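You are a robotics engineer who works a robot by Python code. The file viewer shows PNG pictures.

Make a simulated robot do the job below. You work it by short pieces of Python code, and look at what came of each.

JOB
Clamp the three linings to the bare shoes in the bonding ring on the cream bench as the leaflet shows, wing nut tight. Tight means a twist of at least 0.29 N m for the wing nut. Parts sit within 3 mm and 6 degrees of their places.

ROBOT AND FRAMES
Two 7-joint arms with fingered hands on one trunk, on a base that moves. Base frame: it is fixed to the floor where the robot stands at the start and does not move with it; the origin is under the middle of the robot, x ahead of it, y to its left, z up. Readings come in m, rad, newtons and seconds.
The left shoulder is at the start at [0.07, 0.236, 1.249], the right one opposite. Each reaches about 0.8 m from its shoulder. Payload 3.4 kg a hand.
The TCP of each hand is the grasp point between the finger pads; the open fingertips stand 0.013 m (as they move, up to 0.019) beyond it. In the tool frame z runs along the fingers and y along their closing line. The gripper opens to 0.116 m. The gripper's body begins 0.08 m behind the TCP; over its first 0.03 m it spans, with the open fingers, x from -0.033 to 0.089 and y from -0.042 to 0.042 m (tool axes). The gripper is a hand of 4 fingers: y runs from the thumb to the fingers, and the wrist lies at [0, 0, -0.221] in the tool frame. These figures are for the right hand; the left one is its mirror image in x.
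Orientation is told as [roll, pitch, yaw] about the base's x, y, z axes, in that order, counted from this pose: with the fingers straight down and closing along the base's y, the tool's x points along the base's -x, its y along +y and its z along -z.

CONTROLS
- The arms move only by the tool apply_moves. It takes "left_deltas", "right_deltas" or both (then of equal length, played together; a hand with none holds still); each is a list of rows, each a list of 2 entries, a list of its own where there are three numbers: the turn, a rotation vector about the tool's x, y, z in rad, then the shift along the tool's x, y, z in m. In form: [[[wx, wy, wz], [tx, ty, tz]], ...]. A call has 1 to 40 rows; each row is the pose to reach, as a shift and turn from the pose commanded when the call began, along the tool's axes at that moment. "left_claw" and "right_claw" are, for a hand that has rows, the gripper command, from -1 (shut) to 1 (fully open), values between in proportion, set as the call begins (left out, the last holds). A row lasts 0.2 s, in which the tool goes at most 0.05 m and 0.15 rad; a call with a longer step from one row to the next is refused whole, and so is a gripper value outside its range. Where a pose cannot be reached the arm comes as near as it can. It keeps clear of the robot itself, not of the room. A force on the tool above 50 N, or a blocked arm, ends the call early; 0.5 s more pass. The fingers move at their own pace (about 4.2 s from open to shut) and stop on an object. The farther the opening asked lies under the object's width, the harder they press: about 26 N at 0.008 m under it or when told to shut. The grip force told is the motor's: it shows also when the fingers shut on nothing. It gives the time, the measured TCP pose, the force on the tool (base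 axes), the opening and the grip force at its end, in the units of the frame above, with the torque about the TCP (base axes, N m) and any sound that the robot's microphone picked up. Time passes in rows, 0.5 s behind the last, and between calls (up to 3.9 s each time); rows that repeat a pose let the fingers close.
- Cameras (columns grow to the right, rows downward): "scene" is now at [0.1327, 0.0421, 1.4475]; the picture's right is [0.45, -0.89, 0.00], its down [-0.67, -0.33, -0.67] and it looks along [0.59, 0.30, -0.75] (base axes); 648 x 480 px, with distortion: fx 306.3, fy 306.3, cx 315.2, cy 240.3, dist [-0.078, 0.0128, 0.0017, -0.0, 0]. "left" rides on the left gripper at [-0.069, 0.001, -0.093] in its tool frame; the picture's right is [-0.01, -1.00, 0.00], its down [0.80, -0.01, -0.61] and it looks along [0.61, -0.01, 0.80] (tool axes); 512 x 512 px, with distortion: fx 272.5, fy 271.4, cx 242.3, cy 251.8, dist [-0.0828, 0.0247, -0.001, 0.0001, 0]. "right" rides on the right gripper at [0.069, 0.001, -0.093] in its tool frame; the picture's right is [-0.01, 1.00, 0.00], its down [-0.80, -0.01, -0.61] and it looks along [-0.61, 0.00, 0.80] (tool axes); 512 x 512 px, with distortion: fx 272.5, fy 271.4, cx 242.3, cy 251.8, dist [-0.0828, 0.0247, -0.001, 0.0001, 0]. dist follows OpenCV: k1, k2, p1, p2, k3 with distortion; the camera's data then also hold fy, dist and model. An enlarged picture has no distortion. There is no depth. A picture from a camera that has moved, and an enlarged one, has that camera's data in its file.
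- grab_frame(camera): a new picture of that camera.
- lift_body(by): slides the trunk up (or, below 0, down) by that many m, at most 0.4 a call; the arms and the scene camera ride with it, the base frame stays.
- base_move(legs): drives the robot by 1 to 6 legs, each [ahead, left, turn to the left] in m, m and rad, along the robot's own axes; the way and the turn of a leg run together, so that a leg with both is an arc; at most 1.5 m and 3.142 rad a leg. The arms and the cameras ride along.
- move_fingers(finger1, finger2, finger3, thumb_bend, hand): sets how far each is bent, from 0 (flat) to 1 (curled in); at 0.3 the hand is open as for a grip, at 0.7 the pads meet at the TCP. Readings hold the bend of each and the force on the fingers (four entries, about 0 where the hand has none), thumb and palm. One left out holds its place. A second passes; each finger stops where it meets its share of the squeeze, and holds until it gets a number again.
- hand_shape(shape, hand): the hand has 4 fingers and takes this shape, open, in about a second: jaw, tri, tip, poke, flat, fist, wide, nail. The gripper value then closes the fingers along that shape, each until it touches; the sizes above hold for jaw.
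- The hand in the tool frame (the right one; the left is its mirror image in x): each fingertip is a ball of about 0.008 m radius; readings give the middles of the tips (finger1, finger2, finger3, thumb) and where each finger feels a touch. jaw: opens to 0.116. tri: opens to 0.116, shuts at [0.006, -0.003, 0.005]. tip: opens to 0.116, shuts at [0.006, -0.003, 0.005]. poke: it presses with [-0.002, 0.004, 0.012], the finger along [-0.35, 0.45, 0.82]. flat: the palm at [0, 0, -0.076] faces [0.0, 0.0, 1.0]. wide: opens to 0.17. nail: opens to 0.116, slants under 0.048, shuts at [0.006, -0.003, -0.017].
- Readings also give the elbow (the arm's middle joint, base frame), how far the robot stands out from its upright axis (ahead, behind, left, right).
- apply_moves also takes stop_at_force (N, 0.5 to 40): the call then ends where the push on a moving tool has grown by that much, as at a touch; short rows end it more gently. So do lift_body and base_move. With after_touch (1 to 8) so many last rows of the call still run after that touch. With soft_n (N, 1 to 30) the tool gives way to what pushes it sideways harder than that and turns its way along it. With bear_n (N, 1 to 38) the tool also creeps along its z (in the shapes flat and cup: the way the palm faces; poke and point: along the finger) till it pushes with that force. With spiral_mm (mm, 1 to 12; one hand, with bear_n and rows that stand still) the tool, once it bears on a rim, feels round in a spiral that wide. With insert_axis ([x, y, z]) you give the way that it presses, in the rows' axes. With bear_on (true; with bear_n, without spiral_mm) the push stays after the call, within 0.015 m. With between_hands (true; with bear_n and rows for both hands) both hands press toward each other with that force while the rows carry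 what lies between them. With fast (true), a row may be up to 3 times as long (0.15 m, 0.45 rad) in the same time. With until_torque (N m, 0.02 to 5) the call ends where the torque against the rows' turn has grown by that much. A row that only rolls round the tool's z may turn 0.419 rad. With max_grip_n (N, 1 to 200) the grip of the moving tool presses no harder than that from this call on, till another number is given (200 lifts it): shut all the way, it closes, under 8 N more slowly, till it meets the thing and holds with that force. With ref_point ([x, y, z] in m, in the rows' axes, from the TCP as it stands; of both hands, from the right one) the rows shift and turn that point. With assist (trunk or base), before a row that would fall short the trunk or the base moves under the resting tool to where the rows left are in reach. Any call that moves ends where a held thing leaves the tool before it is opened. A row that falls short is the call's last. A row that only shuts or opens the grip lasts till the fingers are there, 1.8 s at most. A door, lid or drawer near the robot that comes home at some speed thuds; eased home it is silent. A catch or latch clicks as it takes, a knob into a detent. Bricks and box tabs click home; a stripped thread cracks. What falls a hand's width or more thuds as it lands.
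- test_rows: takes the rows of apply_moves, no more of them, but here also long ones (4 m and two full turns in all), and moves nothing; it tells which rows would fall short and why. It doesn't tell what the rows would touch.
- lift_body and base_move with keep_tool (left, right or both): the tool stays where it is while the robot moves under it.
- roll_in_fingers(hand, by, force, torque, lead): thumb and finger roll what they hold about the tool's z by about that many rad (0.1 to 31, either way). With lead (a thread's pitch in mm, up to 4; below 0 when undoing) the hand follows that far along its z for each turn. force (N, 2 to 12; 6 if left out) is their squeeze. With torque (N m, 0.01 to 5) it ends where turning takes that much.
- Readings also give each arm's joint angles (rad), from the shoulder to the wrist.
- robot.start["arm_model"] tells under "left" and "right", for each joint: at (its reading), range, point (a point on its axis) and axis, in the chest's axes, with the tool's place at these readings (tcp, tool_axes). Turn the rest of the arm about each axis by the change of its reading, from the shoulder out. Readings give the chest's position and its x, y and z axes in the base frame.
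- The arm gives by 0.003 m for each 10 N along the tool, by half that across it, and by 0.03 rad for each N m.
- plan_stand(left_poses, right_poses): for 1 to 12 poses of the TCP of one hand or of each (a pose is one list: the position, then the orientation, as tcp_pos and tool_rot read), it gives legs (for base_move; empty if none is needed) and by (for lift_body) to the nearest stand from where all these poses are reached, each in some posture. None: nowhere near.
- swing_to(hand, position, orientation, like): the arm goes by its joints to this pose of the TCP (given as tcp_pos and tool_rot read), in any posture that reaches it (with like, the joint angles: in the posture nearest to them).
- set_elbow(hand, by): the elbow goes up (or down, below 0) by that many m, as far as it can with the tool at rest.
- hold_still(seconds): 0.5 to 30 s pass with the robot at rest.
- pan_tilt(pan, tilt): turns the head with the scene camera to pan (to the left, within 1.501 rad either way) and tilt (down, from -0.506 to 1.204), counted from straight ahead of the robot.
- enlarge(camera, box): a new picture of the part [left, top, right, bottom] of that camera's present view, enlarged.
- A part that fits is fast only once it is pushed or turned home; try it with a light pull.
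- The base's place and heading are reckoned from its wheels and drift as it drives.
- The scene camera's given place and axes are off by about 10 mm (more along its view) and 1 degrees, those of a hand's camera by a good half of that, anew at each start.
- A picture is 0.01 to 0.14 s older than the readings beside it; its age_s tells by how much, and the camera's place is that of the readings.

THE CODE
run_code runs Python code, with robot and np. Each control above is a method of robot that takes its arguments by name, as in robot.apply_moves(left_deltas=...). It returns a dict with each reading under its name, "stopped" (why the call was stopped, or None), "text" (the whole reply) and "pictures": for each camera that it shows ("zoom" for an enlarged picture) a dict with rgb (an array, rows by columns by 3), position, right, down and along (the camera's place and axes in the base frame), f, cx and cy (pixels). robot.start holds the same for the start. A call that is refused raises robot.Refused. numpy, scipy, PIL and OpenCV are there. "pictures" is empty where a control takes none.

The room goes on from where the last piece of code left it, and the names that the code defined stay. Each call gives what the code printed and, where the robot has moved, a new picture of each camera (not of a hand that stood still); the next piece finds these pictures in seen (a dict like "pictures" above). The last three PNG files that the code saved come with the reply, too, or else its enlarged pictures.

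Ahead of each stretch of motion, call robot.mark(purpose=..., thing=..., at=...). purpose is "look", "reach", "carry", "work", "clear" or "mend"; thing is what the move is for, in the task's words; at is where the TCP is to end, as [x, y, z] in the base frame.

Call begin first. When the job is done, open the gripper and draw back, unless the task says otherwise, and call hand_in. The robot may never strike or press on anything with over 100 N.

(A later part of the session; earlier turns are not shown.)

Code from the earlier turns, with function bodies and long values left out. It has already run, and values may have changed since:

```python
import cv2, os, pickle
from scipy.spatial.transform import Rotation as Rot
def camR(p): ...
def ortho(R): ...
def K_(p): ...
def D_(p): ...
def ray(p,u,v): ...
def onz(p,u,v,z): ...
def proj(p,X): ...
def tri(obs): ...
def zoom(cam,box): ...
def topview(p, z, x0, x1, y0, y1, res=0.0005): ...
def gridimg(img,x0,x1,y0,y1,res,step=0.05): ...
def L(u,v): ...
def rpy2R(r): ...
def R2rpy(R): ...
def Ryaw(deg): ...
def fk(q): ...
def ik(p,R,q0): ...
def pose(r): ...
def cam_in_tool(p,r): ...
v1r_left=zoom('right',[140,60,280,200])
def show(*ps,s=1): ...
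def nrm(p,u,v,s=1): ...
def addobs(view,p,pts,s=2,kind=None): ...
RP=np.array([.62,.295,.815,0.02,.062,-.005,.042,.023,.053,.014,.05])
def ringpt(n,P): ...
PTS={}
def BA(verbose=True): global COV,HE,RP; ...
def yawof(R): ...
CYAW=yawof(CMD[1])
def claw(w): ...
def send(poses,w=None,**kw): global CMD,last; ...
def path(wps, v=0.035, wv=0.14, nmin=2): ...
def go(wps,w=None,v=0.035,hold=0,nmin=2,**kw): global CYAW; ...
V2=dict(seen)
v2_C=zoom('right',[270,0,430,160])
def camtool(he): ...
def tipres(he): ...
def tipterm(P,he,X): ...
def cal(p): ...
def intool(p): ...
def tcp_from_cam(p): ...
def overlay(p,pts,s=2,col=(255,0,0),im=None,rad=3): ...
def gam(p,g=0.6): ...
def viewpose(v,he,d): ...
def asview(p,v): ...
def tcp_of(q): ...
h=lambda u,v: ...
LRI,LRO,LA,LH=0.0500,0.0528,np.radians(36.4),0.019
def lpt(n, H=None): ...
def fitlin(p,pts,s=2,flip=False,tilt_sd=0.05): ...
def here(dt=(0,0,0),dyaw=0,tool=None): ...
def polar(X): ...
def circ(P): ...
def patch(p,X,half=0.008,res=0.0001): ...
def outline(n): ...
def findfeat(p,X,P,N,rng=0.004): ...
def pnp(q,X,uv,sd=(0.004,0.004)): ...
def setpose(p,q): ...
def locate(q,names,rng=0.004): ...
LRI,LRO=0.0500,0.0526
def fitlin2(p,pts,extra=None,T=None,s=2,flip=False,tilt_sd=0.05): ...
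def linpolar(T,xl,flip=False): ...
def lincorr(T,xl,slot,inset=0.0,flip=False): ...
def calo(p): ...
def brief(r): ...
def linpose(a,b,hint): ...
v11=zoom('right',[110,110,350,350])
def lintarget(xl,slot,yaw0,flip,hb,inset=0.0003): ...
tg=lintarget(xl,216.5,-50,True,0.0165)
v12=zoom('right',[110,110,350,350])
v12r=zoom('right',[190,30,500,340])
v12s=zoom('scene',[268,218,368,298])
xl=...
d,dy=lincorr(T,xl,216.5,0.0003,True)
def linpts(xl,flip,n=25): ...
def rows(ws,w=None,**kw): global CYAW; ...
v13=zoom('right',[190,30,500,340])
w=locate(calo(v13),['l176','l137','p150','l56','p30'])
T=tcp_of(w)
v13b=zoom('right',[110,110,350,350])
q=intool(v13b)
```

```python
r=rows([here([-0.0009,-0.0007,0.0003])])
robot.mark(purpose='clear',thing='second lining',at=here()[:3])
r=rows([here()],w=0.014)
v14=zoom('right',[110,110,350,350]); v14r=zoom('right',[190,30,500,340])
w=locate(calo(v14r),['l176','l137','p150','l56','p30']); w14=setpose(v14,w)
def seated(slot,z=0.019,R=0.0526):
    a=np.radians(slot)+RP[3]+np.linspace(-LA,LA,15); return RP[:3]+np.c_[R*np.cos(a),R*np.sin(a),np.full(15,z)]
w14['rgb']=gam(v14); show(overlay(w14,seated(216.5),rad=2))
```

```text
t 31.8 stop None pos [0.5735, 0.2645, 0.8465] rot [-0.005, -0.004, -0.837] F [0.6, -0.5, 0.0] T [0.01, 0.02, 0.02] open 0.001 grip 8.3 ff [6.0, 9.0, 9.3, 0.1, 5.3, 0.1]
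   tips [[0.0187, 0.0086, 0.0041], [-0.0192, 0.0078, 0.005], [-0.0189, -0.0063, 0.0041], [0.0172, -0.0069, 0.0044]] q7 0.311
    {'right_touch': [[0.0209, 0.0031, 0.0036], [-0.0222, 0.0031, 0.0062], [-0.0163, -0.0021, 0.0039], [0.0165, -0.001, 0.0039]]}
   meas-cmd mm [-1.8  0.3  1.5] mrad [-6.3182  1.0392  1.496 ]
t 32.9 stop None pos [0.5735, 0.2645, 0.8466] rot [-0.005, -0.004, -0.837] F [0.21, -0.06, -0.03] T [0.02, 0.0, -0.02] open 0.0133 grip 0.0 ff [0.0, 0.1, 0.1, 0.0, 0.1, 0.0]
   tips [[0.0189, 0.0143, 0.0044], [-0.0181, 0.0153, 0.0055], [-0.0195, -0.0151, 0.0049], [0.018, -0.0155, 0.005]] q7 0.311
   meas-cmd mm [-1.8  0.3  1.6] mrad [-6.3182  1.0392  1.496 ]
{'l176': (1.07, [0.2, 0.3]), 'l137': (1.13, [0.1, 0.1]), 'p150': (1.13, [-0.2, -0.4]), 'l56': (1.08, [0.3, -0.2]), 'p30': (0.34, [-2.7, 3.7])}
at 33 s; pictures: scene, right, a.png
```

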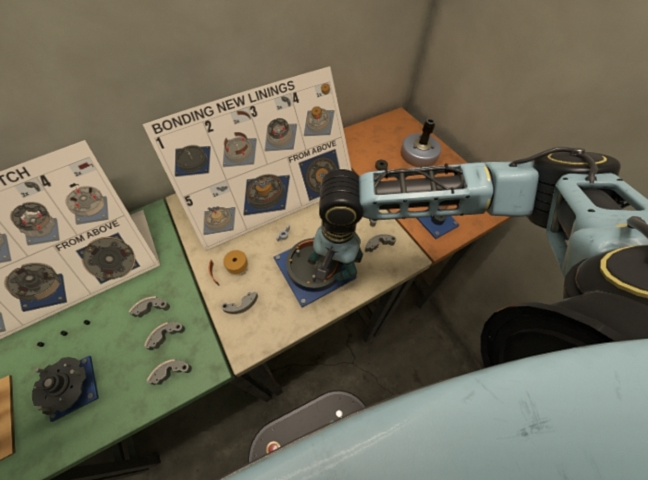

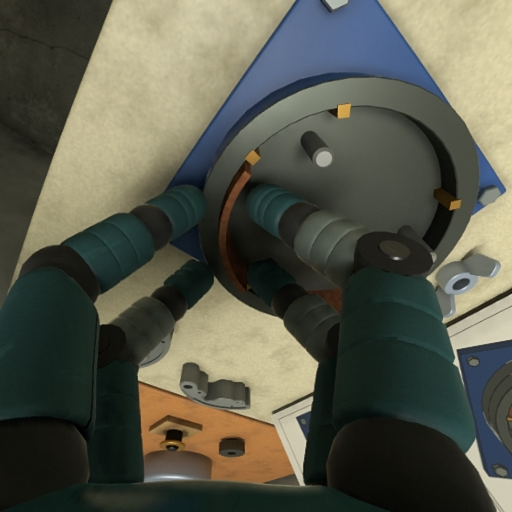

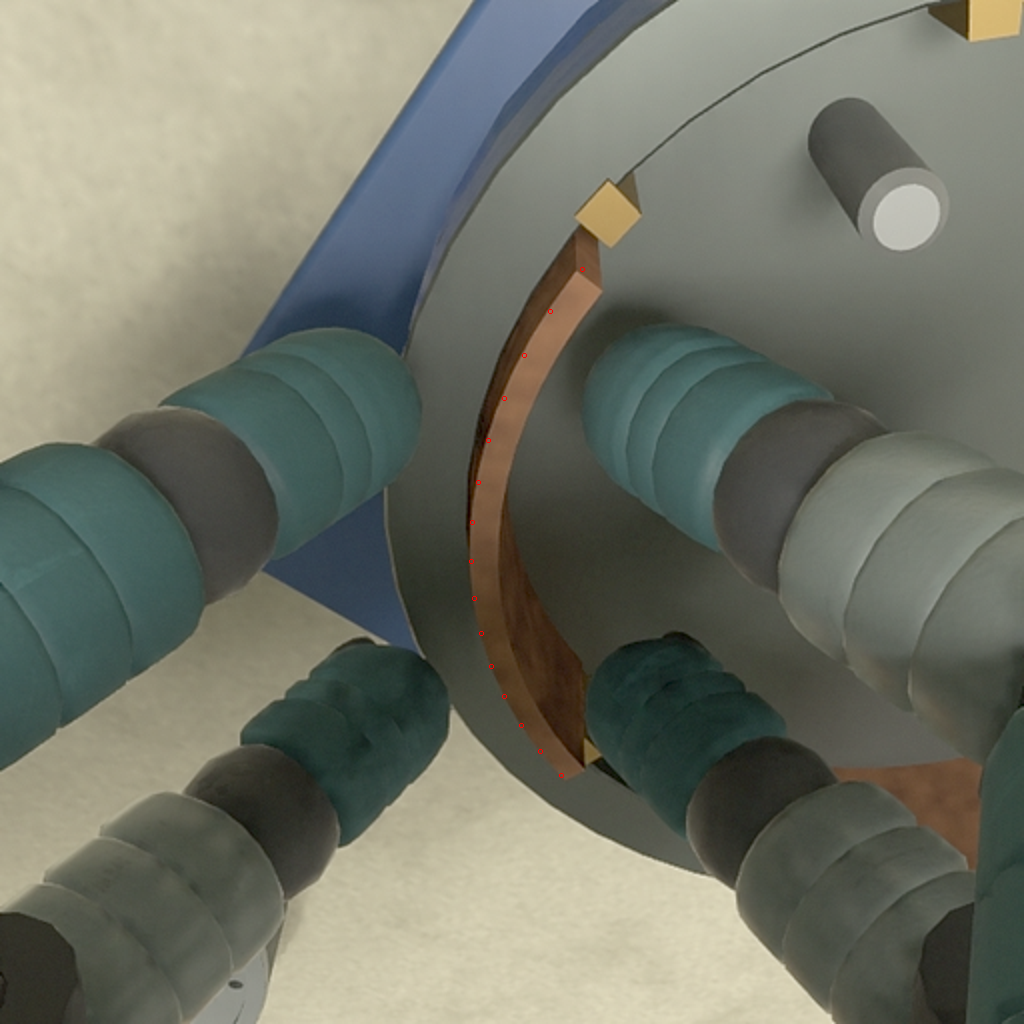

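```python
def onx(p,u,v,x):
    o,d=ray(intool(p),u,v); return o+d*(x-o[0])/d[0]
p=V2['right']
print('open .03 DIP',onx(p,321,226,0.019),'PIP',onx(p,418,257,0.030),'thumb DIP',onx(p,129,229,0.019),'PIP',onx(p,37,285,0.019))
print('shut DIP',onx(p,277,224,0.019),'PIP',onx(p,365,247,0.030),'thumb DIP',onx(p,165,228,0.019),'PIP',onx(p,76,275,0.019))
print('cone',PTS['cone'],'L3',linpose(PTS['L3_fo'],PTS['L3_no'],[0,1]))
pv=asview(v1r_left,'r1')
print('cone r',[np.linalg.norm((onz(pv,*h(*uv),PTS['cone'][2]-0.0007)-PTS['cone'])[:2]) for uv in [(248,800),(535,825),(405,953),(380,675)]])
```

```text
open .03 DIP [ 0.019   0.0318 -0.0121] PIP [ 0.03    0.0441 -0.0432] thumb DIP [ 0.019  -0.0317 -0.0124] PIP [ 0.019  -0.0476 -0.0391]
shut DIP [ 0.019   0.0174 -0.0105] PIP [ 0.03    0.0336 -0.0392] thumb DIP [ 0.019  -0.0197 -0.0121] PIP [ 0.019  -0.0388 -0.0353]
cone [0.6925 0.452  0.8335] L3 (array([0.6965, 0.5099]), np.float64(86.4541531530747), np.float64(0.06191709247543824))
cone r [np.float64(0.0257197465081869), np.float64(0.02588348799564932), np.float64(0.025721918744317174), np.float64(0.025526416938262207)]
at 33 s; pictures: none, as the robot has not moved
```

```python
robot.mark(purpose='reach',thing='third lining',at=[0.6965,0.511,0.821])
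r=go([[0.575,0.266,0.878,-47],[0.60,0.33,0.905,-36],[0.69,0.50,0.885,-5],[0.6965,0.511,0.853,-3.5]],w=0.017,v=0.03,hold=1)
v15=zoom('right',[110,80,350,320]); show(gam(v15),s=2)
```

```text
t 36.2 stop None pos [0.6961, 0.5097, 0.854] rot [-0.004, 0.004, -0.059] F [0.1, 1.0, 0.2] T [0.01, -0.02, -0.01] open 0.0155 grip 0.1 ff [0.0, 0.0, 0.0, 0.0, 0.0, 0.1]
   tips [[0.0186, 0.0157, 0.0053], [-0.0189, 0.0179, 0.0053], [-0.0192, -0.0162, 0.0052], [0.018, -0.016, 0.0051]] q7 -0.532
   meas-cmd mm [-0.4 -1.3  1. ] mrad [-3.7528  4.2328  2.0945]
at 36 s; pictures: scene, right, a.png
```

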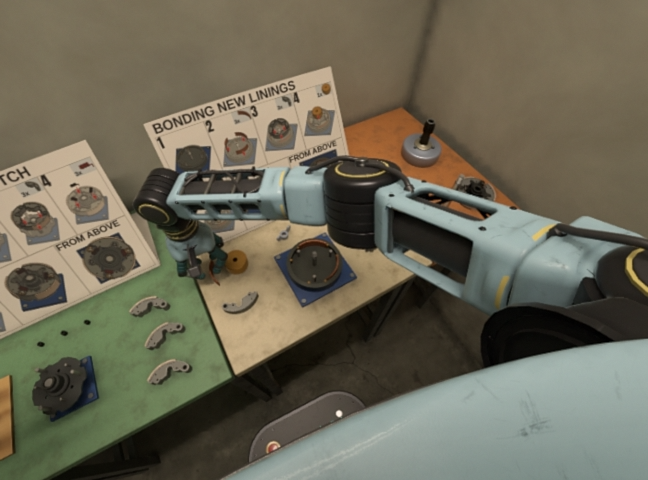

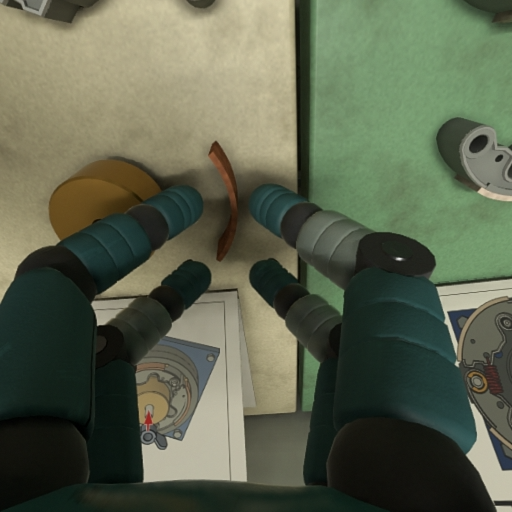

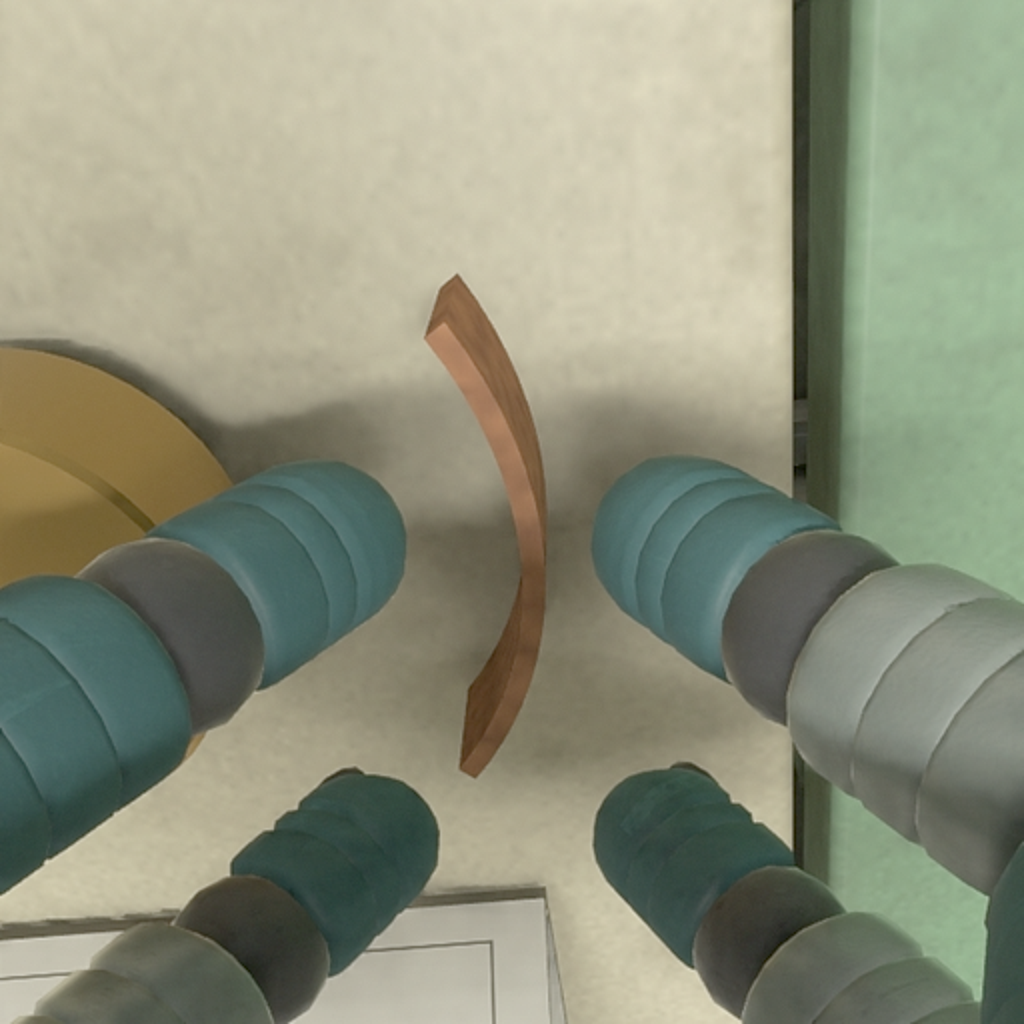

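```python
x=fitlin2(v15,{'+it':(424,337),'+ot':(444,322),'+ib':(440,288),'+ob':(458,274),'-it':(459,768),'-ot':(475,777),'-ib':(468,689)},tilt_sd=0.004)
assert np.abs(x[:2]).max()<0.005
a=here(tool=[x[0],x[1]+0.001,0]); 
r=go([[a[0],a[1],a[2]-0.012,a[3]],[a[0],a[1],a[2]-(x[2]-0.0012),a[3]]],v=0.009,hold=1)
v16=zoom('right',[110,110,350,350]); show(gam(v16),s=2)
```

```text
t mm [-1.1842 -1.6531 33.7756] rot deg [-0.1152 -0.015   0.3316] H 0.019373739834194784 res [ 1.2  0.1 -0.4  0.3  0.4 -0.6 -1.2 -0.   0.2  0.  -0.3 -0.5  0.1  0.7 -0.5 -0.1  0.7]
t 37.6 stop None pos [0.6955, 0.5108, 0.8204] rot [-0.002, 0.004, -0.059] F [-1.1, 0.0, 0.2] T [-0.04, -0.01, 0.0] open 0.0155 grip 0.0 ff [0.0, 0.0, 0.0, 0.1, 0.0, 0.1]
   tips [[0.0186, 0.0157, 0.0053], [-0.0189, 0.0179, 0.0053], [-0.0192, -0.0162, 0.0052], [0.018, -0.016, 0.0051]] q7 -0.583
   meas-cmd mm [-2.1421  0.5242 -0.0244] mrad [-1.7564  4.1128  2.0905]
at 38 s; pictures: scene, right, a.png
```

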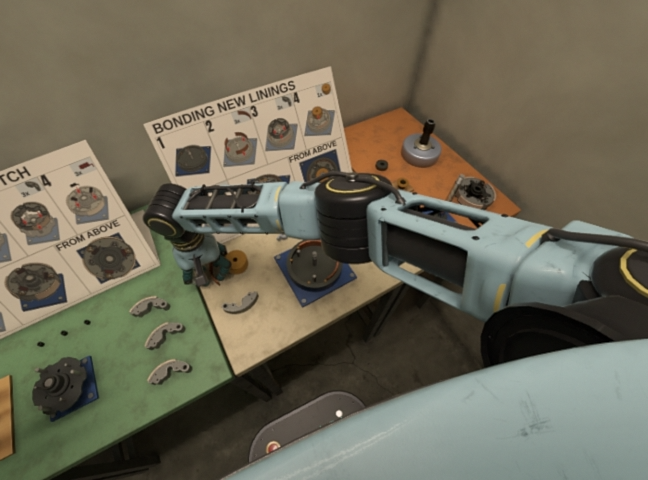

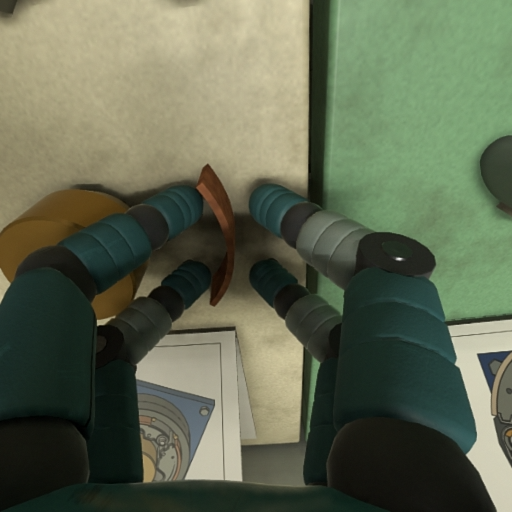

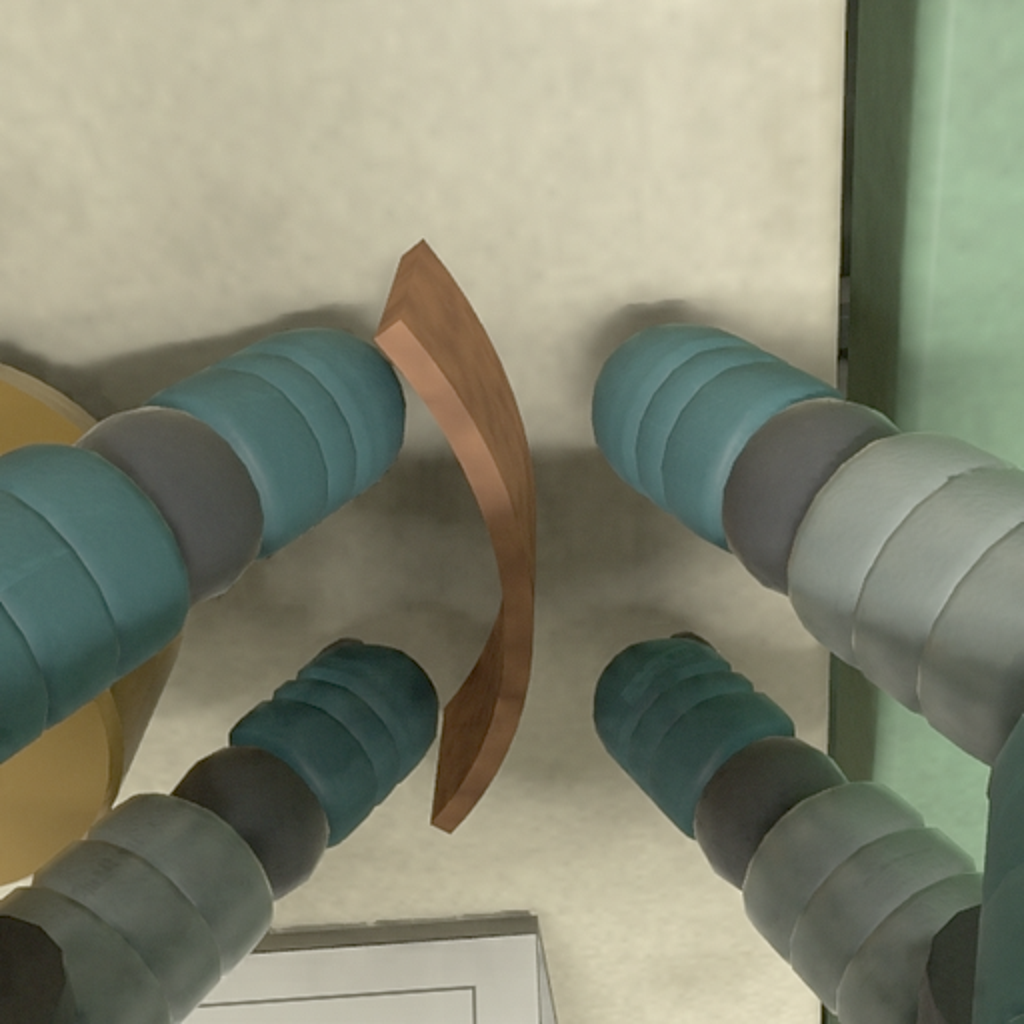

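```python
x=fitlin2(v16,{'+it':(373,339),'+ot':(399,319),'+ib':(400,257),'+ob':(423,239),'-it':(430,823),'-ot':(450,834),'-ib':(443,711)},tilt_sd=0.004)
assert np.abs(x[:3]).max()<0.005
r=go([here(tool=[x[0]*0.8,x[1]*0.8,np.clip(x[2]-0.0008,-0.0015,0.0015)])],w=0,hold=4,max_grip_n=8)
v17=zoom('right',[110,110,350,350]); show(gam(v17),s=2)
```

```text
t mm [-1.5241 -2.6156 -0.3662] rot deg [-0.1059  0.1383  0.3199] H 0.019266996310980056 res [ 1.8 -1.3 -0.8  0.8  0.8 -0.9 -1.9  1.1  0.1  1.2 -0.8 -0.8  0.7 -0.1 -0.5  0.6  0.5]
t 39.0 stop None pos [0.697, 0.5092, 0.8211] rot [-0.002, 0.004, -0.059] F [-0.11, -0.04, 0.34] T [0.02, -0.01, -0.01] open 0.0005 grip 7.9 ff [6.2, 7.7, 7.2, 0.0, 6.3, 0.0]
   tips [[0.0186, 0.0078, 0.0043], [-0.019, 0.0069, 0.0045], [-0.0186, -0.008, 0.004], [0.0178, -0.0074, 0.004]] q7 -0.585
    {'right_touch': [[0.0164, 0.0025, 0.0041], [-0.0173, 0.0019, 0.0043], [-0.0211, -0.0029, 0.0039], [0.0207, -0.0016, 0.0045]]}
   meas-cmd mm [-1.7314  1.0872 -0.4906] mrad [-1.7564  4.1128  2.0905]
at 39 s; pictures: scene, right, a.png
```

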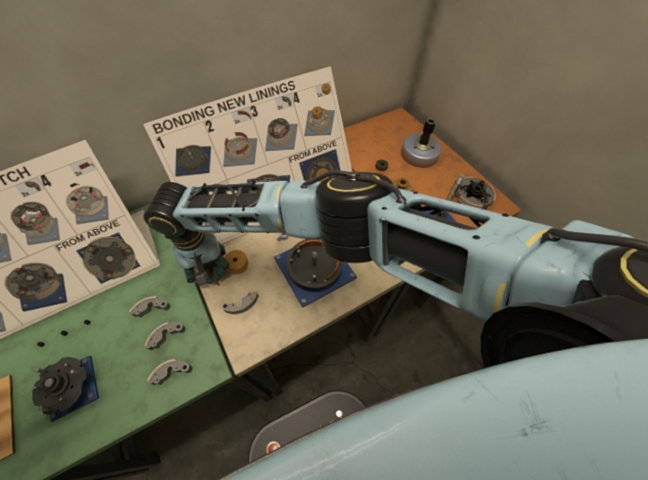

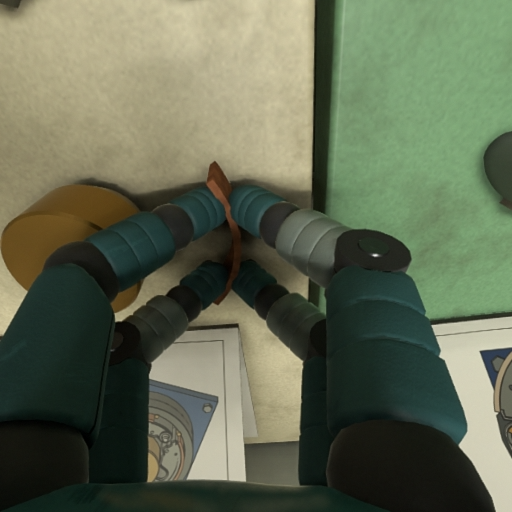

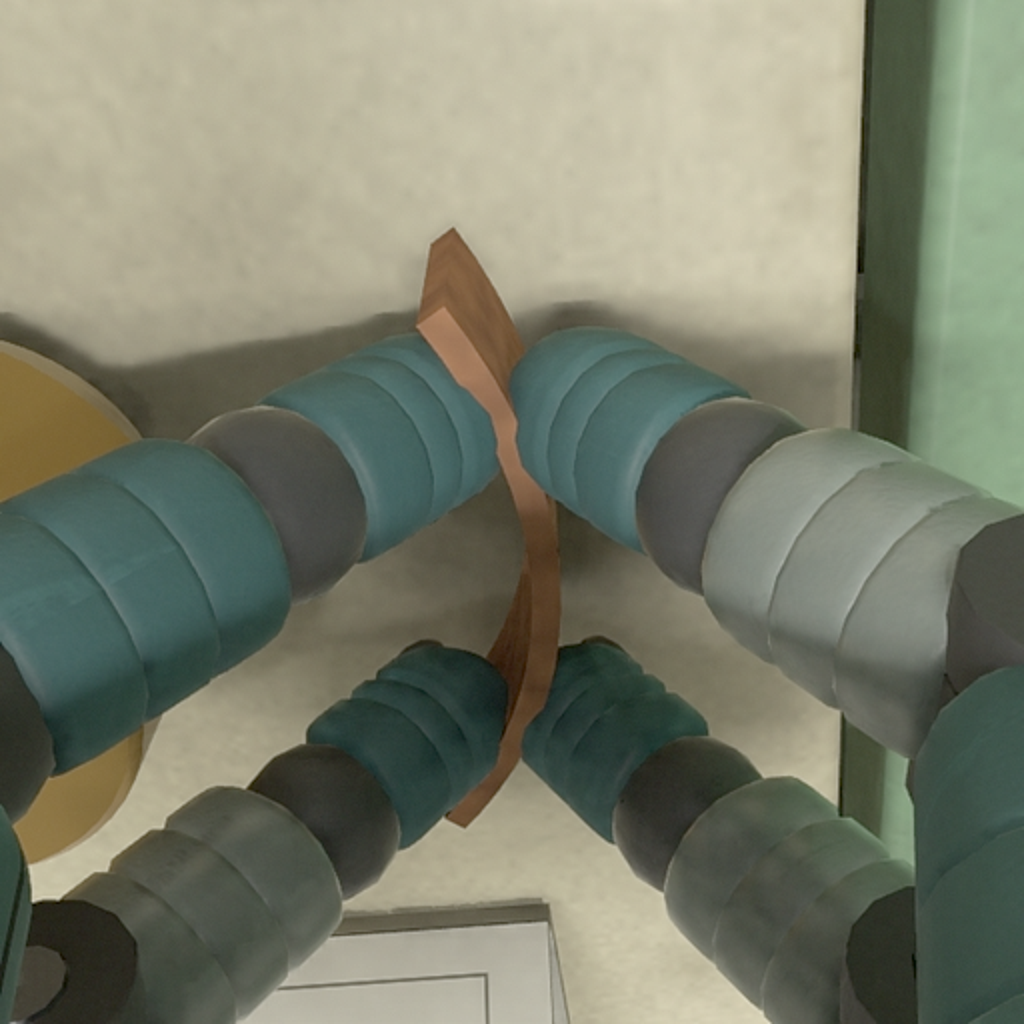

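```python
xl=fitlin2(v17,{'+it':(416,324),'+ot':(443,306),'+ib':(430,245),'+ob':(454,228),'-it':(446,817),'-ot':(466,828)},tilt_sd=0.02)
tg=lintarget(xl,96.5,10,False,0.017); print(tg)
robot.mark(purpose='carry',thing='third lining into the ring',at=[tg[0],tg[1],tg[2]-0.01])
r=go([[0.694,0.509,0.858,-3],[0.655,0.45,0.88,1],[tg[0]+0.003,tg[1]+0.009,0.874,tg[3]],[tg[0],tg[1]+0.001,tg[2],tg[3]]],v=0.024,hold=1)
v18=zoom('right',[110,110,350,350]); v18r=zoom('right',[0,30,280,310]); v18s=zoom('scene',[268,218,368,298]); show(gam(v18),v18r,gam(v18s),s=2)
```

```text
t mm [-0.2844  0.2432 -0.7139] rot deg [1.4092 0.3875 1.924 ] H 0.018723376037266096 res [ 1.  -0.1 -1.2  0.1  1.4 -0.6 -1.1  0.4  0.5  1.1 -0.6 -0.9  1.2  0.3 -0.6]
shift mm [601.5621 341.6095 837.6758] dyaw 1.6071929393194622
[np.float64(0.6015621492117684), np.float64(0.3416095115907333), np.float64(0.8546758261520173), np.float64(11.607192939319463)]
t 41.9 stop None pos [0.5994, 0.3426, 0.8559] rot [-0.003, 0.002, 0.201] F [0.2, 0.2, -0.3] T [0.02, 0.02, -0.01] open 0.0005 grip 7.9 ff [6.1, 7.6, 7.1, 0.0, 6.3, 0.0]
   tips [[0.0186, 0.0078, 0.0043], [-0.019, 0.0069, 0.0045], [-0.0186, -0.008, 0.004], [0.0178, -0.0074, 0.004]] q7 -0.593
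    {'right_touch': [[0.017, 0.0024, 0.004], [-0.0175, 0.0021, 0.0035], [-0.0203, -0.0028, 0.0038], [0.0204, -0.0009, 0.0041]]}
   meas-cmd mm [-2.1621 -0.0095  1.2242] mrad [-3.34    1.3581 -1.5807]
at 42 s; pictures: scene, right, a.png, b.png, c.png
```

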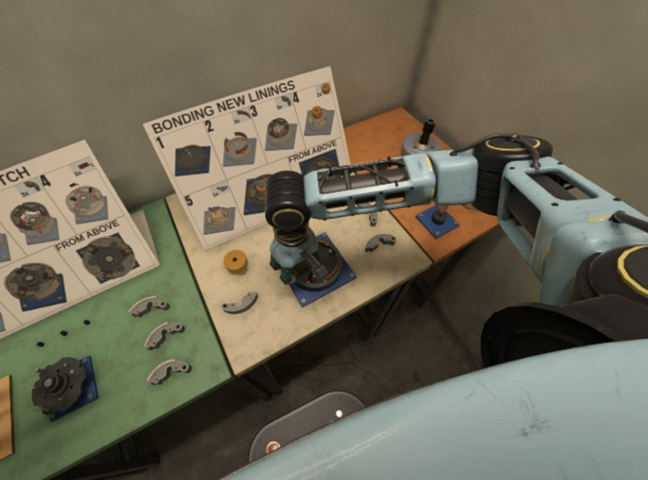

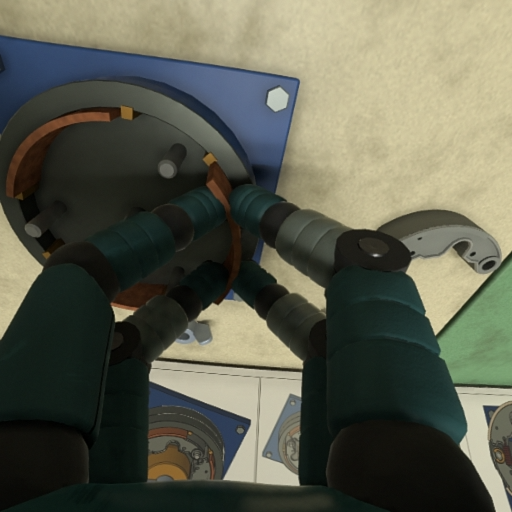

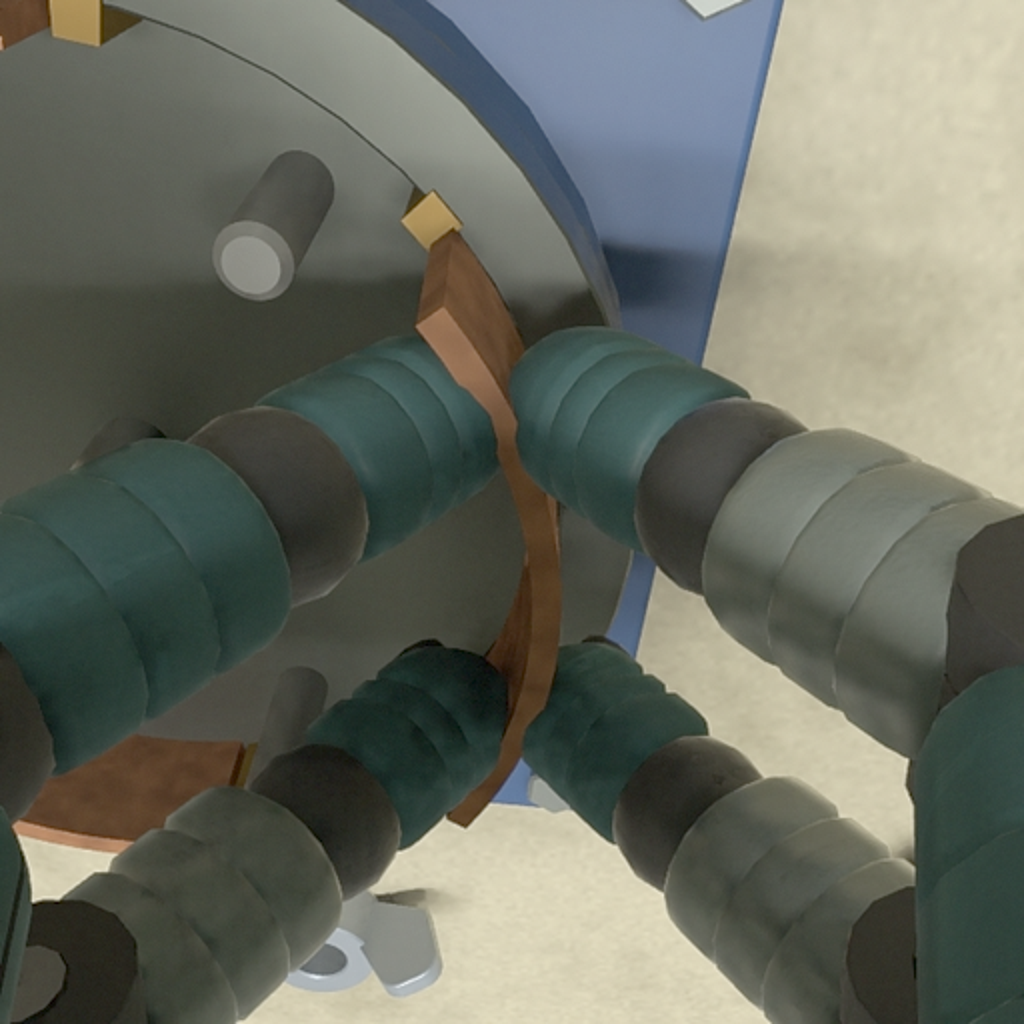

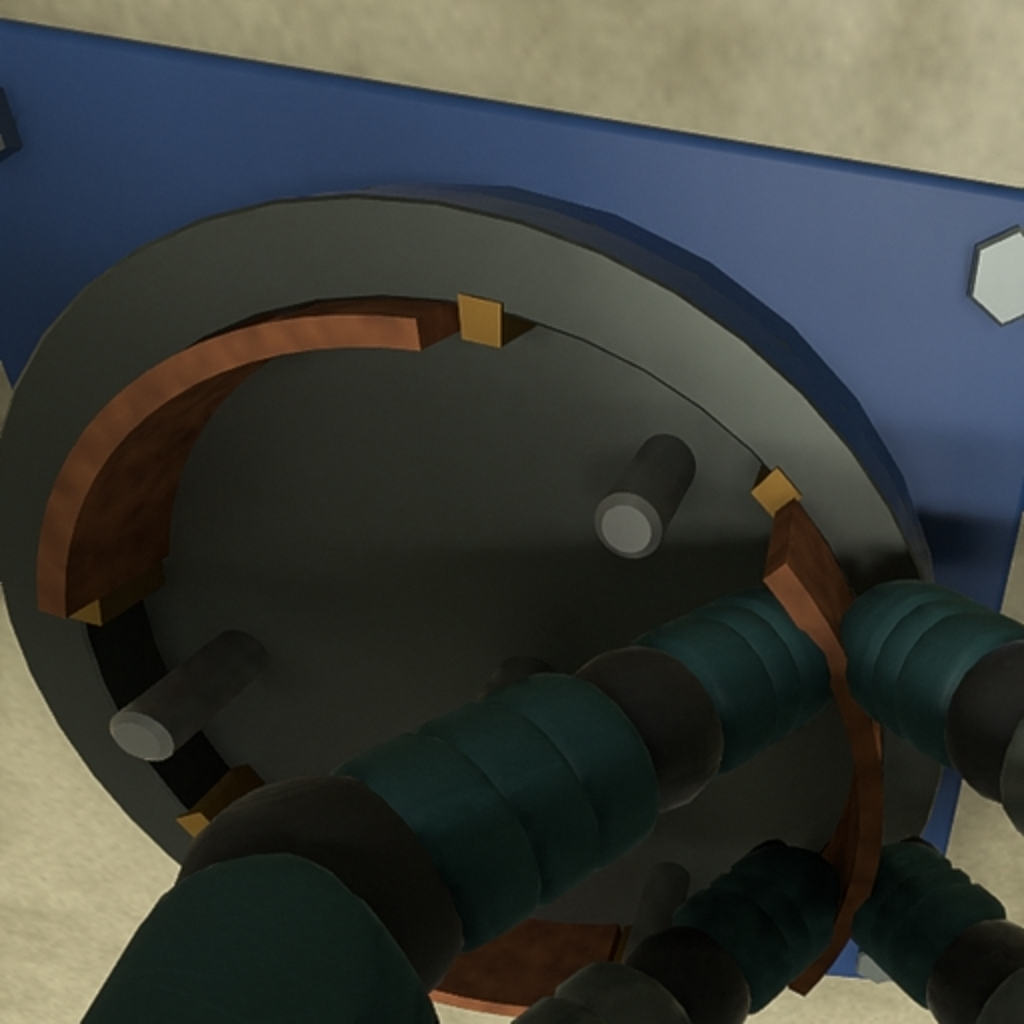

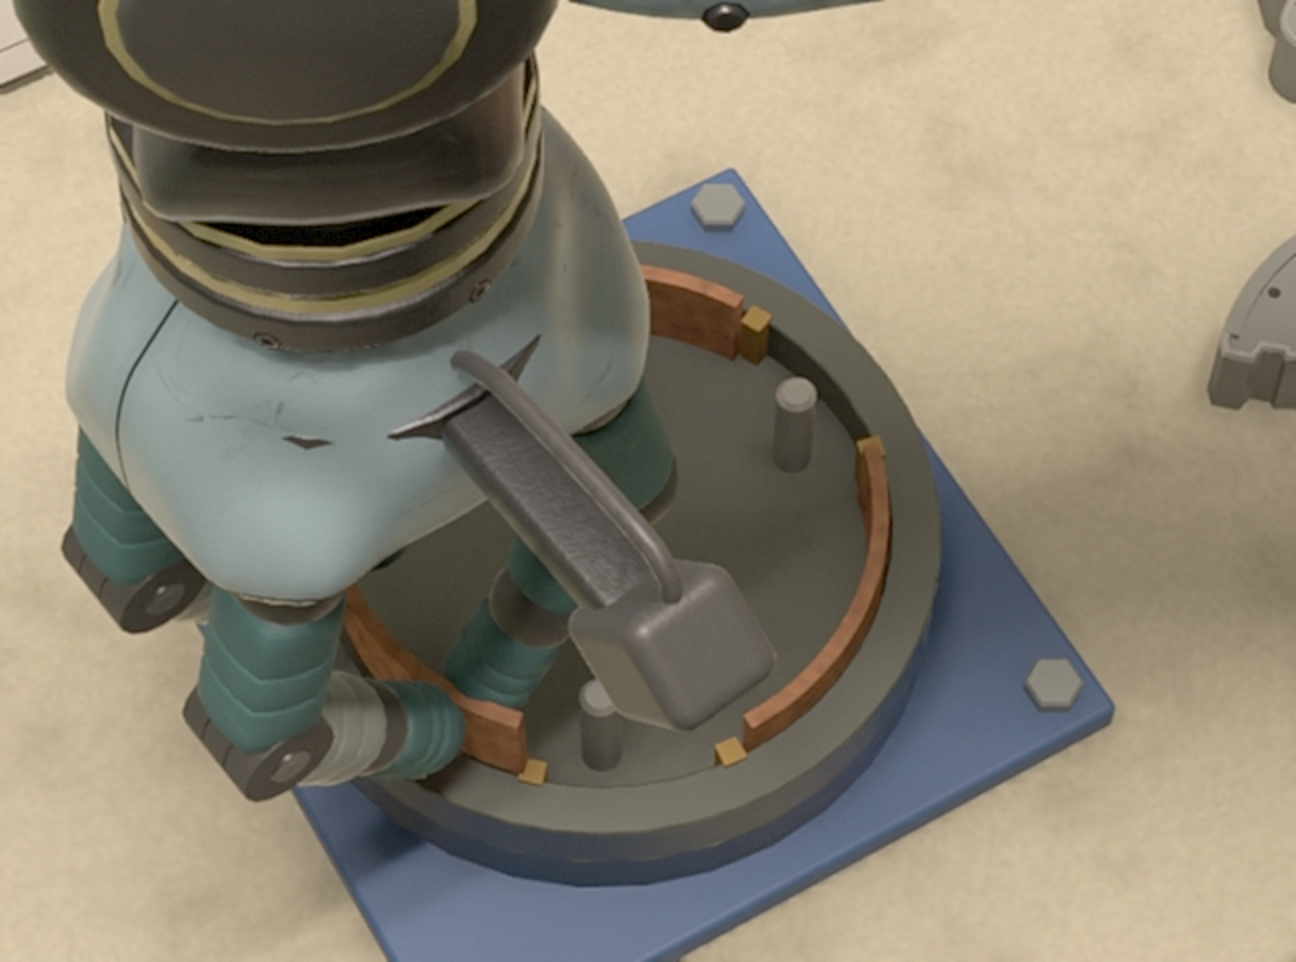

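```python
addobs('r18',v18r,dict(l176=(481,321),l137=(776.5,491),p150=(626,530),p270=(139,741)))
addobs('r18',v18,dict(nut=(322,961)))
addobs('r18',seen['right'],dict(bFL=(277.3,98.7)),s=1)
addobs('s18',v18s,dict(bBR=(717.5,203),bFR=(1054.5,682),l176=(731,751),l137=(532.5,771.5),l296=(756,317),p270=(796,393)))
BA(); V18=dict(seen)
v18_C=zoom('right',[370,180,510,320])
T=tcp_of(asview(v18,'r18')); print(T[0],R2rpy(T[1])); OFF=T[0]-tcp_of(cal(v18))[0]
xl=fitlin2(v18,{'+it':(416,324),'+ot':(443,306),'+ib':(430,246),'+ob':(454,229),'-it':(446,817),'-ot':(466,828)},(asview(v18s,'s18'),{'+ob':(523,774),'+ot':(519,728),'+it':(522,712)}),T,tilt_sd=0.02)
linpolar(T,xl); d,dy=lincorr(T,xl,96.5,0.0003)
```

```text
rms px 0.3551837819511525 []
{'cx': (0.6099, 0.0007), 'cy': (0.2944, 0.0007), 'z0': (0.8197, 0.0012), 'th': (0.056, 0.0039), 'b': (0.0616, 0.0), 'zb': (-0.0091, 0.0002), 'rp': (0.0413, 0.0001), 'zp': (0.0233, 0.0002), 'rl': (0.0523, 0.0001), 'zl': (0.0123, 0.0002), 'zs': (0.05, 0.0003)}
HE [ 0.0042 -0.0011  0.0054  0.0086  0.0058  0.0043] [0.0004 0.0004 0.0011 0.0014 0.0025 0.0032]
r1 [0.     0.0015 0.0003 0.0007 0.0007 0.0015]
s1 [ 0.0015 -0.0005 -0.0047  0.0073 -0.0006 -0.0022]
s0 [-0.0033 -0.0052 -0.0031  0.0054  0.0068  0.0049]
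r0 [-0.0038 -0.0013 -0.0026  0.0049  0.0101  0.0068]
r2 [-0.0006  0.0005  0.0011 -0.0009 -0.0005  0.0008]
r3 [-0.0004  0.0003 -0.001   0.0011  0.0024  0.0006]
r6 [ 0.0006 -0.0022 -0.0004 -0.0003 -0.001   0.0011]
s6 [ 0.001  -0.001  -0.0041  0.0084 -0.0008 -0.0025]
r12 [ 0.0007 -0.0014  0.0002 -0.0009 -0.0018 -0.0022]
s12 [ 0.0012 -0.001  -0.0041  0.0087 -0.0006 -0.0029]
r18 [-0.0004  0.0008 -0.0001 -0.      0.0011 -0.002 ]
s18 [ 0.0012  0.0016 -0.0065  0.0041 -0.0018 -0.0033]
[0.5982 0.3409 0.8544] [-0.0036  0.0017  0.199 ]
t mm [-0.6502  0.2182 -0.1354] rot deg [1.3996 0.02   1.8791] H 0.01899899909436231 res [ 1.  -0.2 -1.4  0.1  1.7 -0.9 -1.1  0.3  0.6  1.  -0.6 -0.9 -0.  -1.5 -0.9 -0.9  0.3  1.   1.2  0.  -0. ]
+ob [[ 54.483  135.5881  16.0804]]
-ob [[50.5909 62.7934 15.988 ]]
+ot [[ 54.8799 135.2123  35.0719]]
-ot [[51.0525 63.0982 34.9794]]
midob [[52.5377 99.8892 15.7457]]
shift mm [  3.1013   0.3767 -16.0342] dyaw 0.18573028053061788
at 42 s; pictures: 106_zoom.png
```

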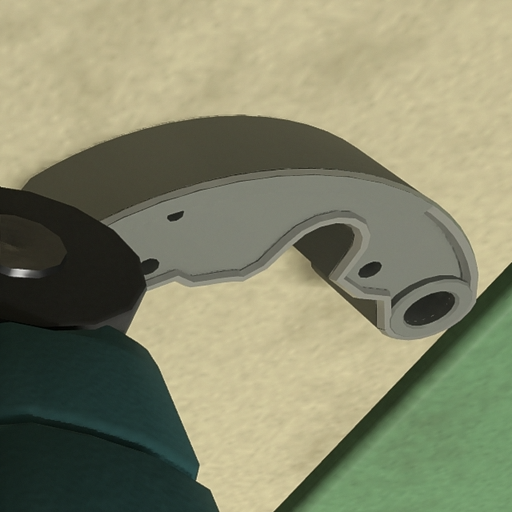

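```python
r=rows([here([d[0]*0.7,d[1]*0.7,-0.0008]),here([d[0]*0.9,d[1]*0.9,-0.0015])])
vr=zoom('right',[0,30,280,310]); w=locate(calo(vr),['l176','l137','p150','p270'],rng=0.003)
T=tcp_of(w); linpolar(T,xl); d,dy=lincorr(T,xl,96.5,0.0005)
assert np.abs(d[:2]).max()<0.0016
r=rows([here([d[0]*0.8,d[1]*0.8,-z],dy*.8) for z in (0.0003,0.0015,0.003,0.0045,0.006,0.0075,0.009,0.010,0.011)],stop_at_force=3)
vr=zoom('right',[0,30,280,310]); w=locate(calo(vr),['l176','l137','p150','p270'],rng=0.003)
T=tcp_of(w); linpolar(T,xl)
vb=zoom('right',[110,110,350,350]); q=intool(vb); q['rgb']=gam(vb); show(overlay(q,linpts(xl,False),rad=1),zoom('scene',[268,218,368,298]))
```

```text
t 42.7 stop None pos [0.6009, 0.3425, 0.8534] rot [-0.003, 0.002, 0.201] F [0.5, 1.0, -0.4] T [0.0, -0.02, -0.03] open 0.0005 grip 8.0 ff [6.1, 7.7, 7.1, 0.0, 6.3, 0.0]
   tips [[0.0186, 0.0078, 0.0043], [-0.019, 0.0069, 0.0045], [-0.0186, -0.008, 0.004], [0.0178, -0.0074, 0.004]] q7 -0.6
    {'right_touch': [[0.0176, 0.0033, 0.0039], [-0.0169, 0.0022, 0.0044], [-0.0208, -0.0037, 0.0037], [0.0209, -0.0012, 0.0041]]}
   meas-cmd mm [-3.4533 -0.4485  0.2242] mrad [-3.34    1.3581 -1.5807]
{'l176': (1.22, [-0.3, -0.1]), 'l137': (1.19, [0.1, 0.2]), 'p150': (0.92, [0.0, 0.0]), 'p270': (0.53, [0.1, -0.1])}
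+ob [[ 53.1295 132.7884  14.9725]]
-ob [[52.8165 60.5829 14.8586]]
+ot [[ 53.5231 132.4332  33.9645]]
-ot [[53.253  60.876  33.8506]]
midob [[53.059  96.7409 14.6386]]
shift mm [  0.3855  -0.9108 -14.9155] dyaw 0.04647842557328235
CMD reset
t 45.2 stop stopped in row 9 (right hand): the force on the tool changed by as much as was asked; the commanded pose now lies on the row's line, as far along as the tool got pos [0.6028, 0.3421, 0.8461] rot [-0.003, 0.0, 0.2] F [1.4, -1.3, 2.5] T [-0.05, -0.07, -0.02] open 0.0006 grip 8.0 ff [5.8, 9.5, 7.6, 0.1, 6.4, 0.0]
   tips [[0.0186, 0.0078, 0.0043], [-0.019, 0.0069, 0.0045], [-0.0186, -0.008, 0.004], [0.0178, -0.0074, 0.004]] q7 -0.604
    {'right_touch': [[0.017, 0.0028, 0.0039], [-0.0178, 0.0028, 0.0061], [-0.0205, -0.0032, 0.0043], [0.0203, -0.0006, 0.0038]]}
   meas-cmd mm [0. 0. 0.] mrad [-2.9392 -0.6008 -3.2327]
{'l176': (1.14, [-0.3, -0.1]), 'l137': (1.11, [0.0, 0.1]), 'p150': (0.82, [0.1, -0.0]), 'p270': (0.5, [0.1, -0.1])}
+ob [[ 52.6924 131.9412   6.5412]]
-ob [[53.4398 59.8855  6.4419]]
+ot [[ 53.1223 131.5717  25.5322]]
-ot [[53.8988 60.207  25.433 ]]
midob [[53.1742 95.7841  6.1955]]
at 45 s; pictures: scene, right, a.png, b.png
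```

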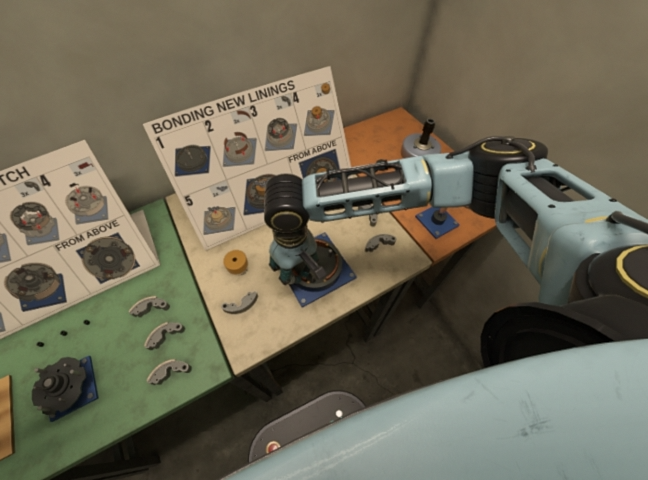

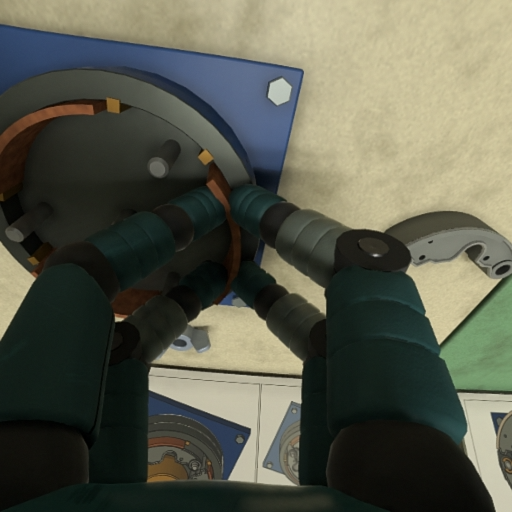

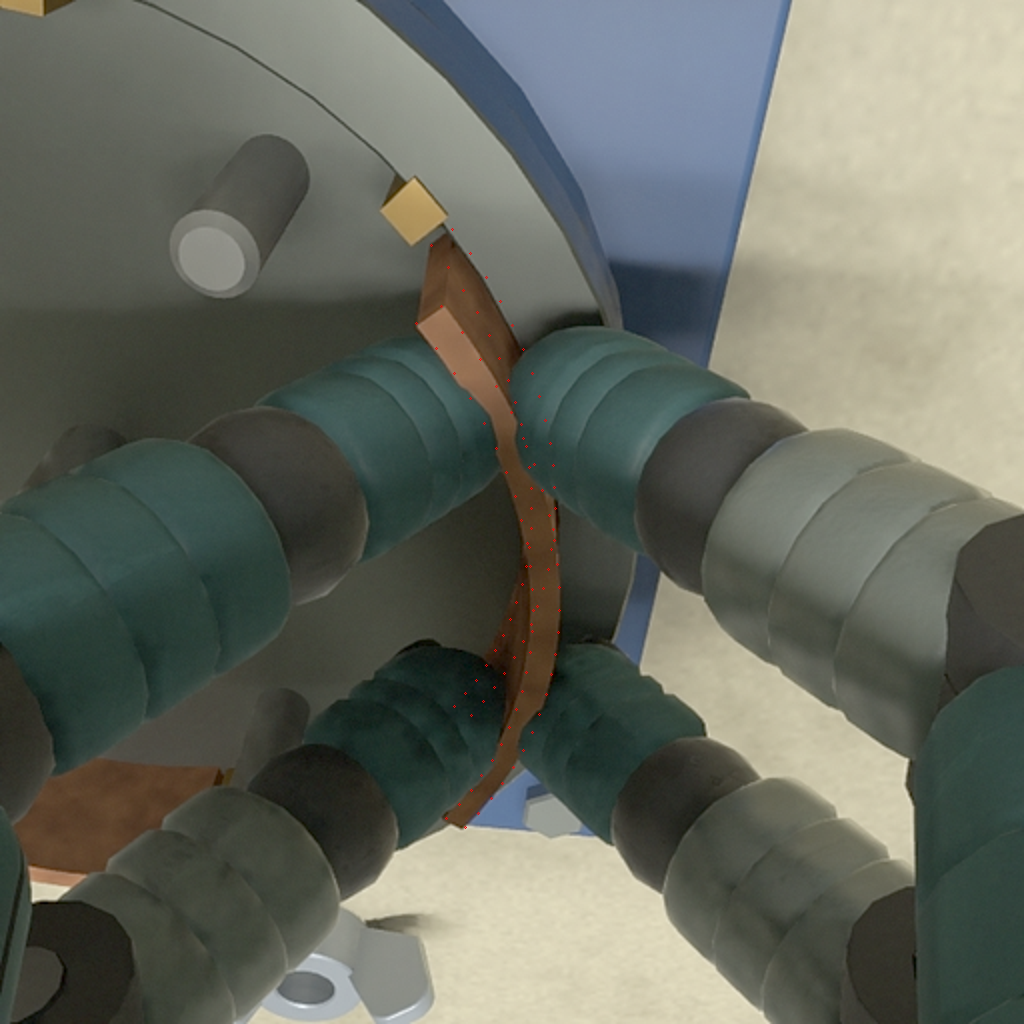

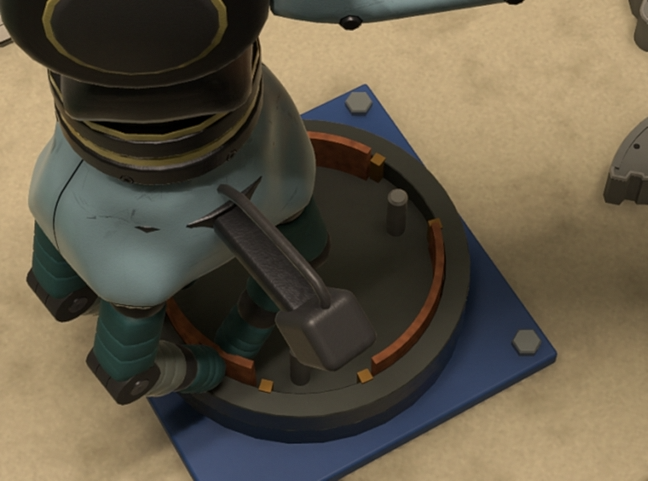

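```python
robot.mark(purpose='clear',thing='third lining',at=here()[:3])
r=rows([here([0,0,0.0003])],w=0.014)
vb=zoom('right',[110,110,350,350]); vr=zoom('right',[0,30,280,310]); w=locate(calo(vr),['l176','l137','p150','p270'],rng=0.003)
q=setpose(vb,w); q['rgb']=gam(vb)
im1=overlay(q,seated(96.5),rad=2)
print({k:PTS[k] for k in PTS if k[0] in 'ABC'})
# top view of shoe C in its own frame: origin at the pivot hole
def framed(p,o,ang,z,u0,u1,v0,v1,res=0.0001):
    ex=np.array([np.cos(ang),np.sin(ang)]); ey=np.array([-ex[1],ex[0]])
    U,Vv=np.meshgrid(np.arange(u0,u1,res),np.arange(v1,v0,-res))
    X=o[:2]+U.reshape(-1,1)*ex+Vv.reshape(-1,1)*ey
    uv=proj(p,np.c_[X,np.full(len(X),z)]).astype(np.float32)
    return cv2.remap(p['rgb'],uv[:,0].reshape(U.shape),uv[:,1].reshape(U.shape),cv2.INTER_CUBIC)
e=PTS['C_hole']-PTS['C_h2']; angC=np.arctan2(e[1],e[0]); print(np.degrees(angC),np.linalg.norm(e[:2]))
a1=framed(asview(v2_C,'r2'),PTS['C_hole'],angC,PTS['C_hole'][2],-0.08,0.02,-0.015,0.035)
a2=framed(asview(v1r_left,'r1'),PTS['C_hole'],angC,PTS['C_hole'][2],-0.08,0.02,-0.015,0.035)
show(im1,np.vstack([a1,a2]))
```

```text
t 46.6 stop None pos [0.603, 0.342, 0.8458] rot [-0.003, 0.002, 0.201] F [0.3, 0.1, 0.1] T [0.02, -0.01, 0.02] open 0.0155 grip 0.2 ff [0.0, 0.0, 0.0, 0.0, 0.1, 0.1]
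   tips [[0.0189, 0.0147, 0.0029], [-0.0193, 0.0165, 0.0052], [-0.0193, -0.015, 0.0057], [0.0183, -0.015, 0.0044]] q7 -0.607
   meas-cmd mm [ 0.2 -0.1 -0.6] mrad [-3.3404  1.3571 -2.2297]
{'l176': (1.16, [-0.1, 0.0]), 'l137': (1.27, [0.2, 0.1]), 'p150': (0.85, [-0.1, -0.1]), 'p270': (0.51, [0.1, -0.0])}
{'A_h1': array([0.594 , 0.1108, 0.8177]), 'A_h2': array([0.5923, 0.1505, 0.8177]), 'A_h3': array([0.6032, 0.1508, 0.8178]), 'A_hole': array([0.5867, 0.0962, 0.8191]), 'B_h1': array([0.6702, 0.1034, 0.8175]), 'B_h2': array([0.7093, 0.1116, 0.8175]), 'B_h3': array([0.7113, 0.1008, 0.8174]), 'B_hole': array([0.6549, 0.108 , 0.8183]), 'C_h1': array([0.5998, 0.4913, 0.8176]), 'C_h2': array([0.6066, 0.4522, 0.8175]), 'C_h3': array([0.5958, 0.4506, 0.8175]), 'C_hole': array([0.605 , 0.5069, 0.8189])}
91.73299586652593 0.054636222113901366
at 47 s; pictures: scene, right, a.png, b.png
```

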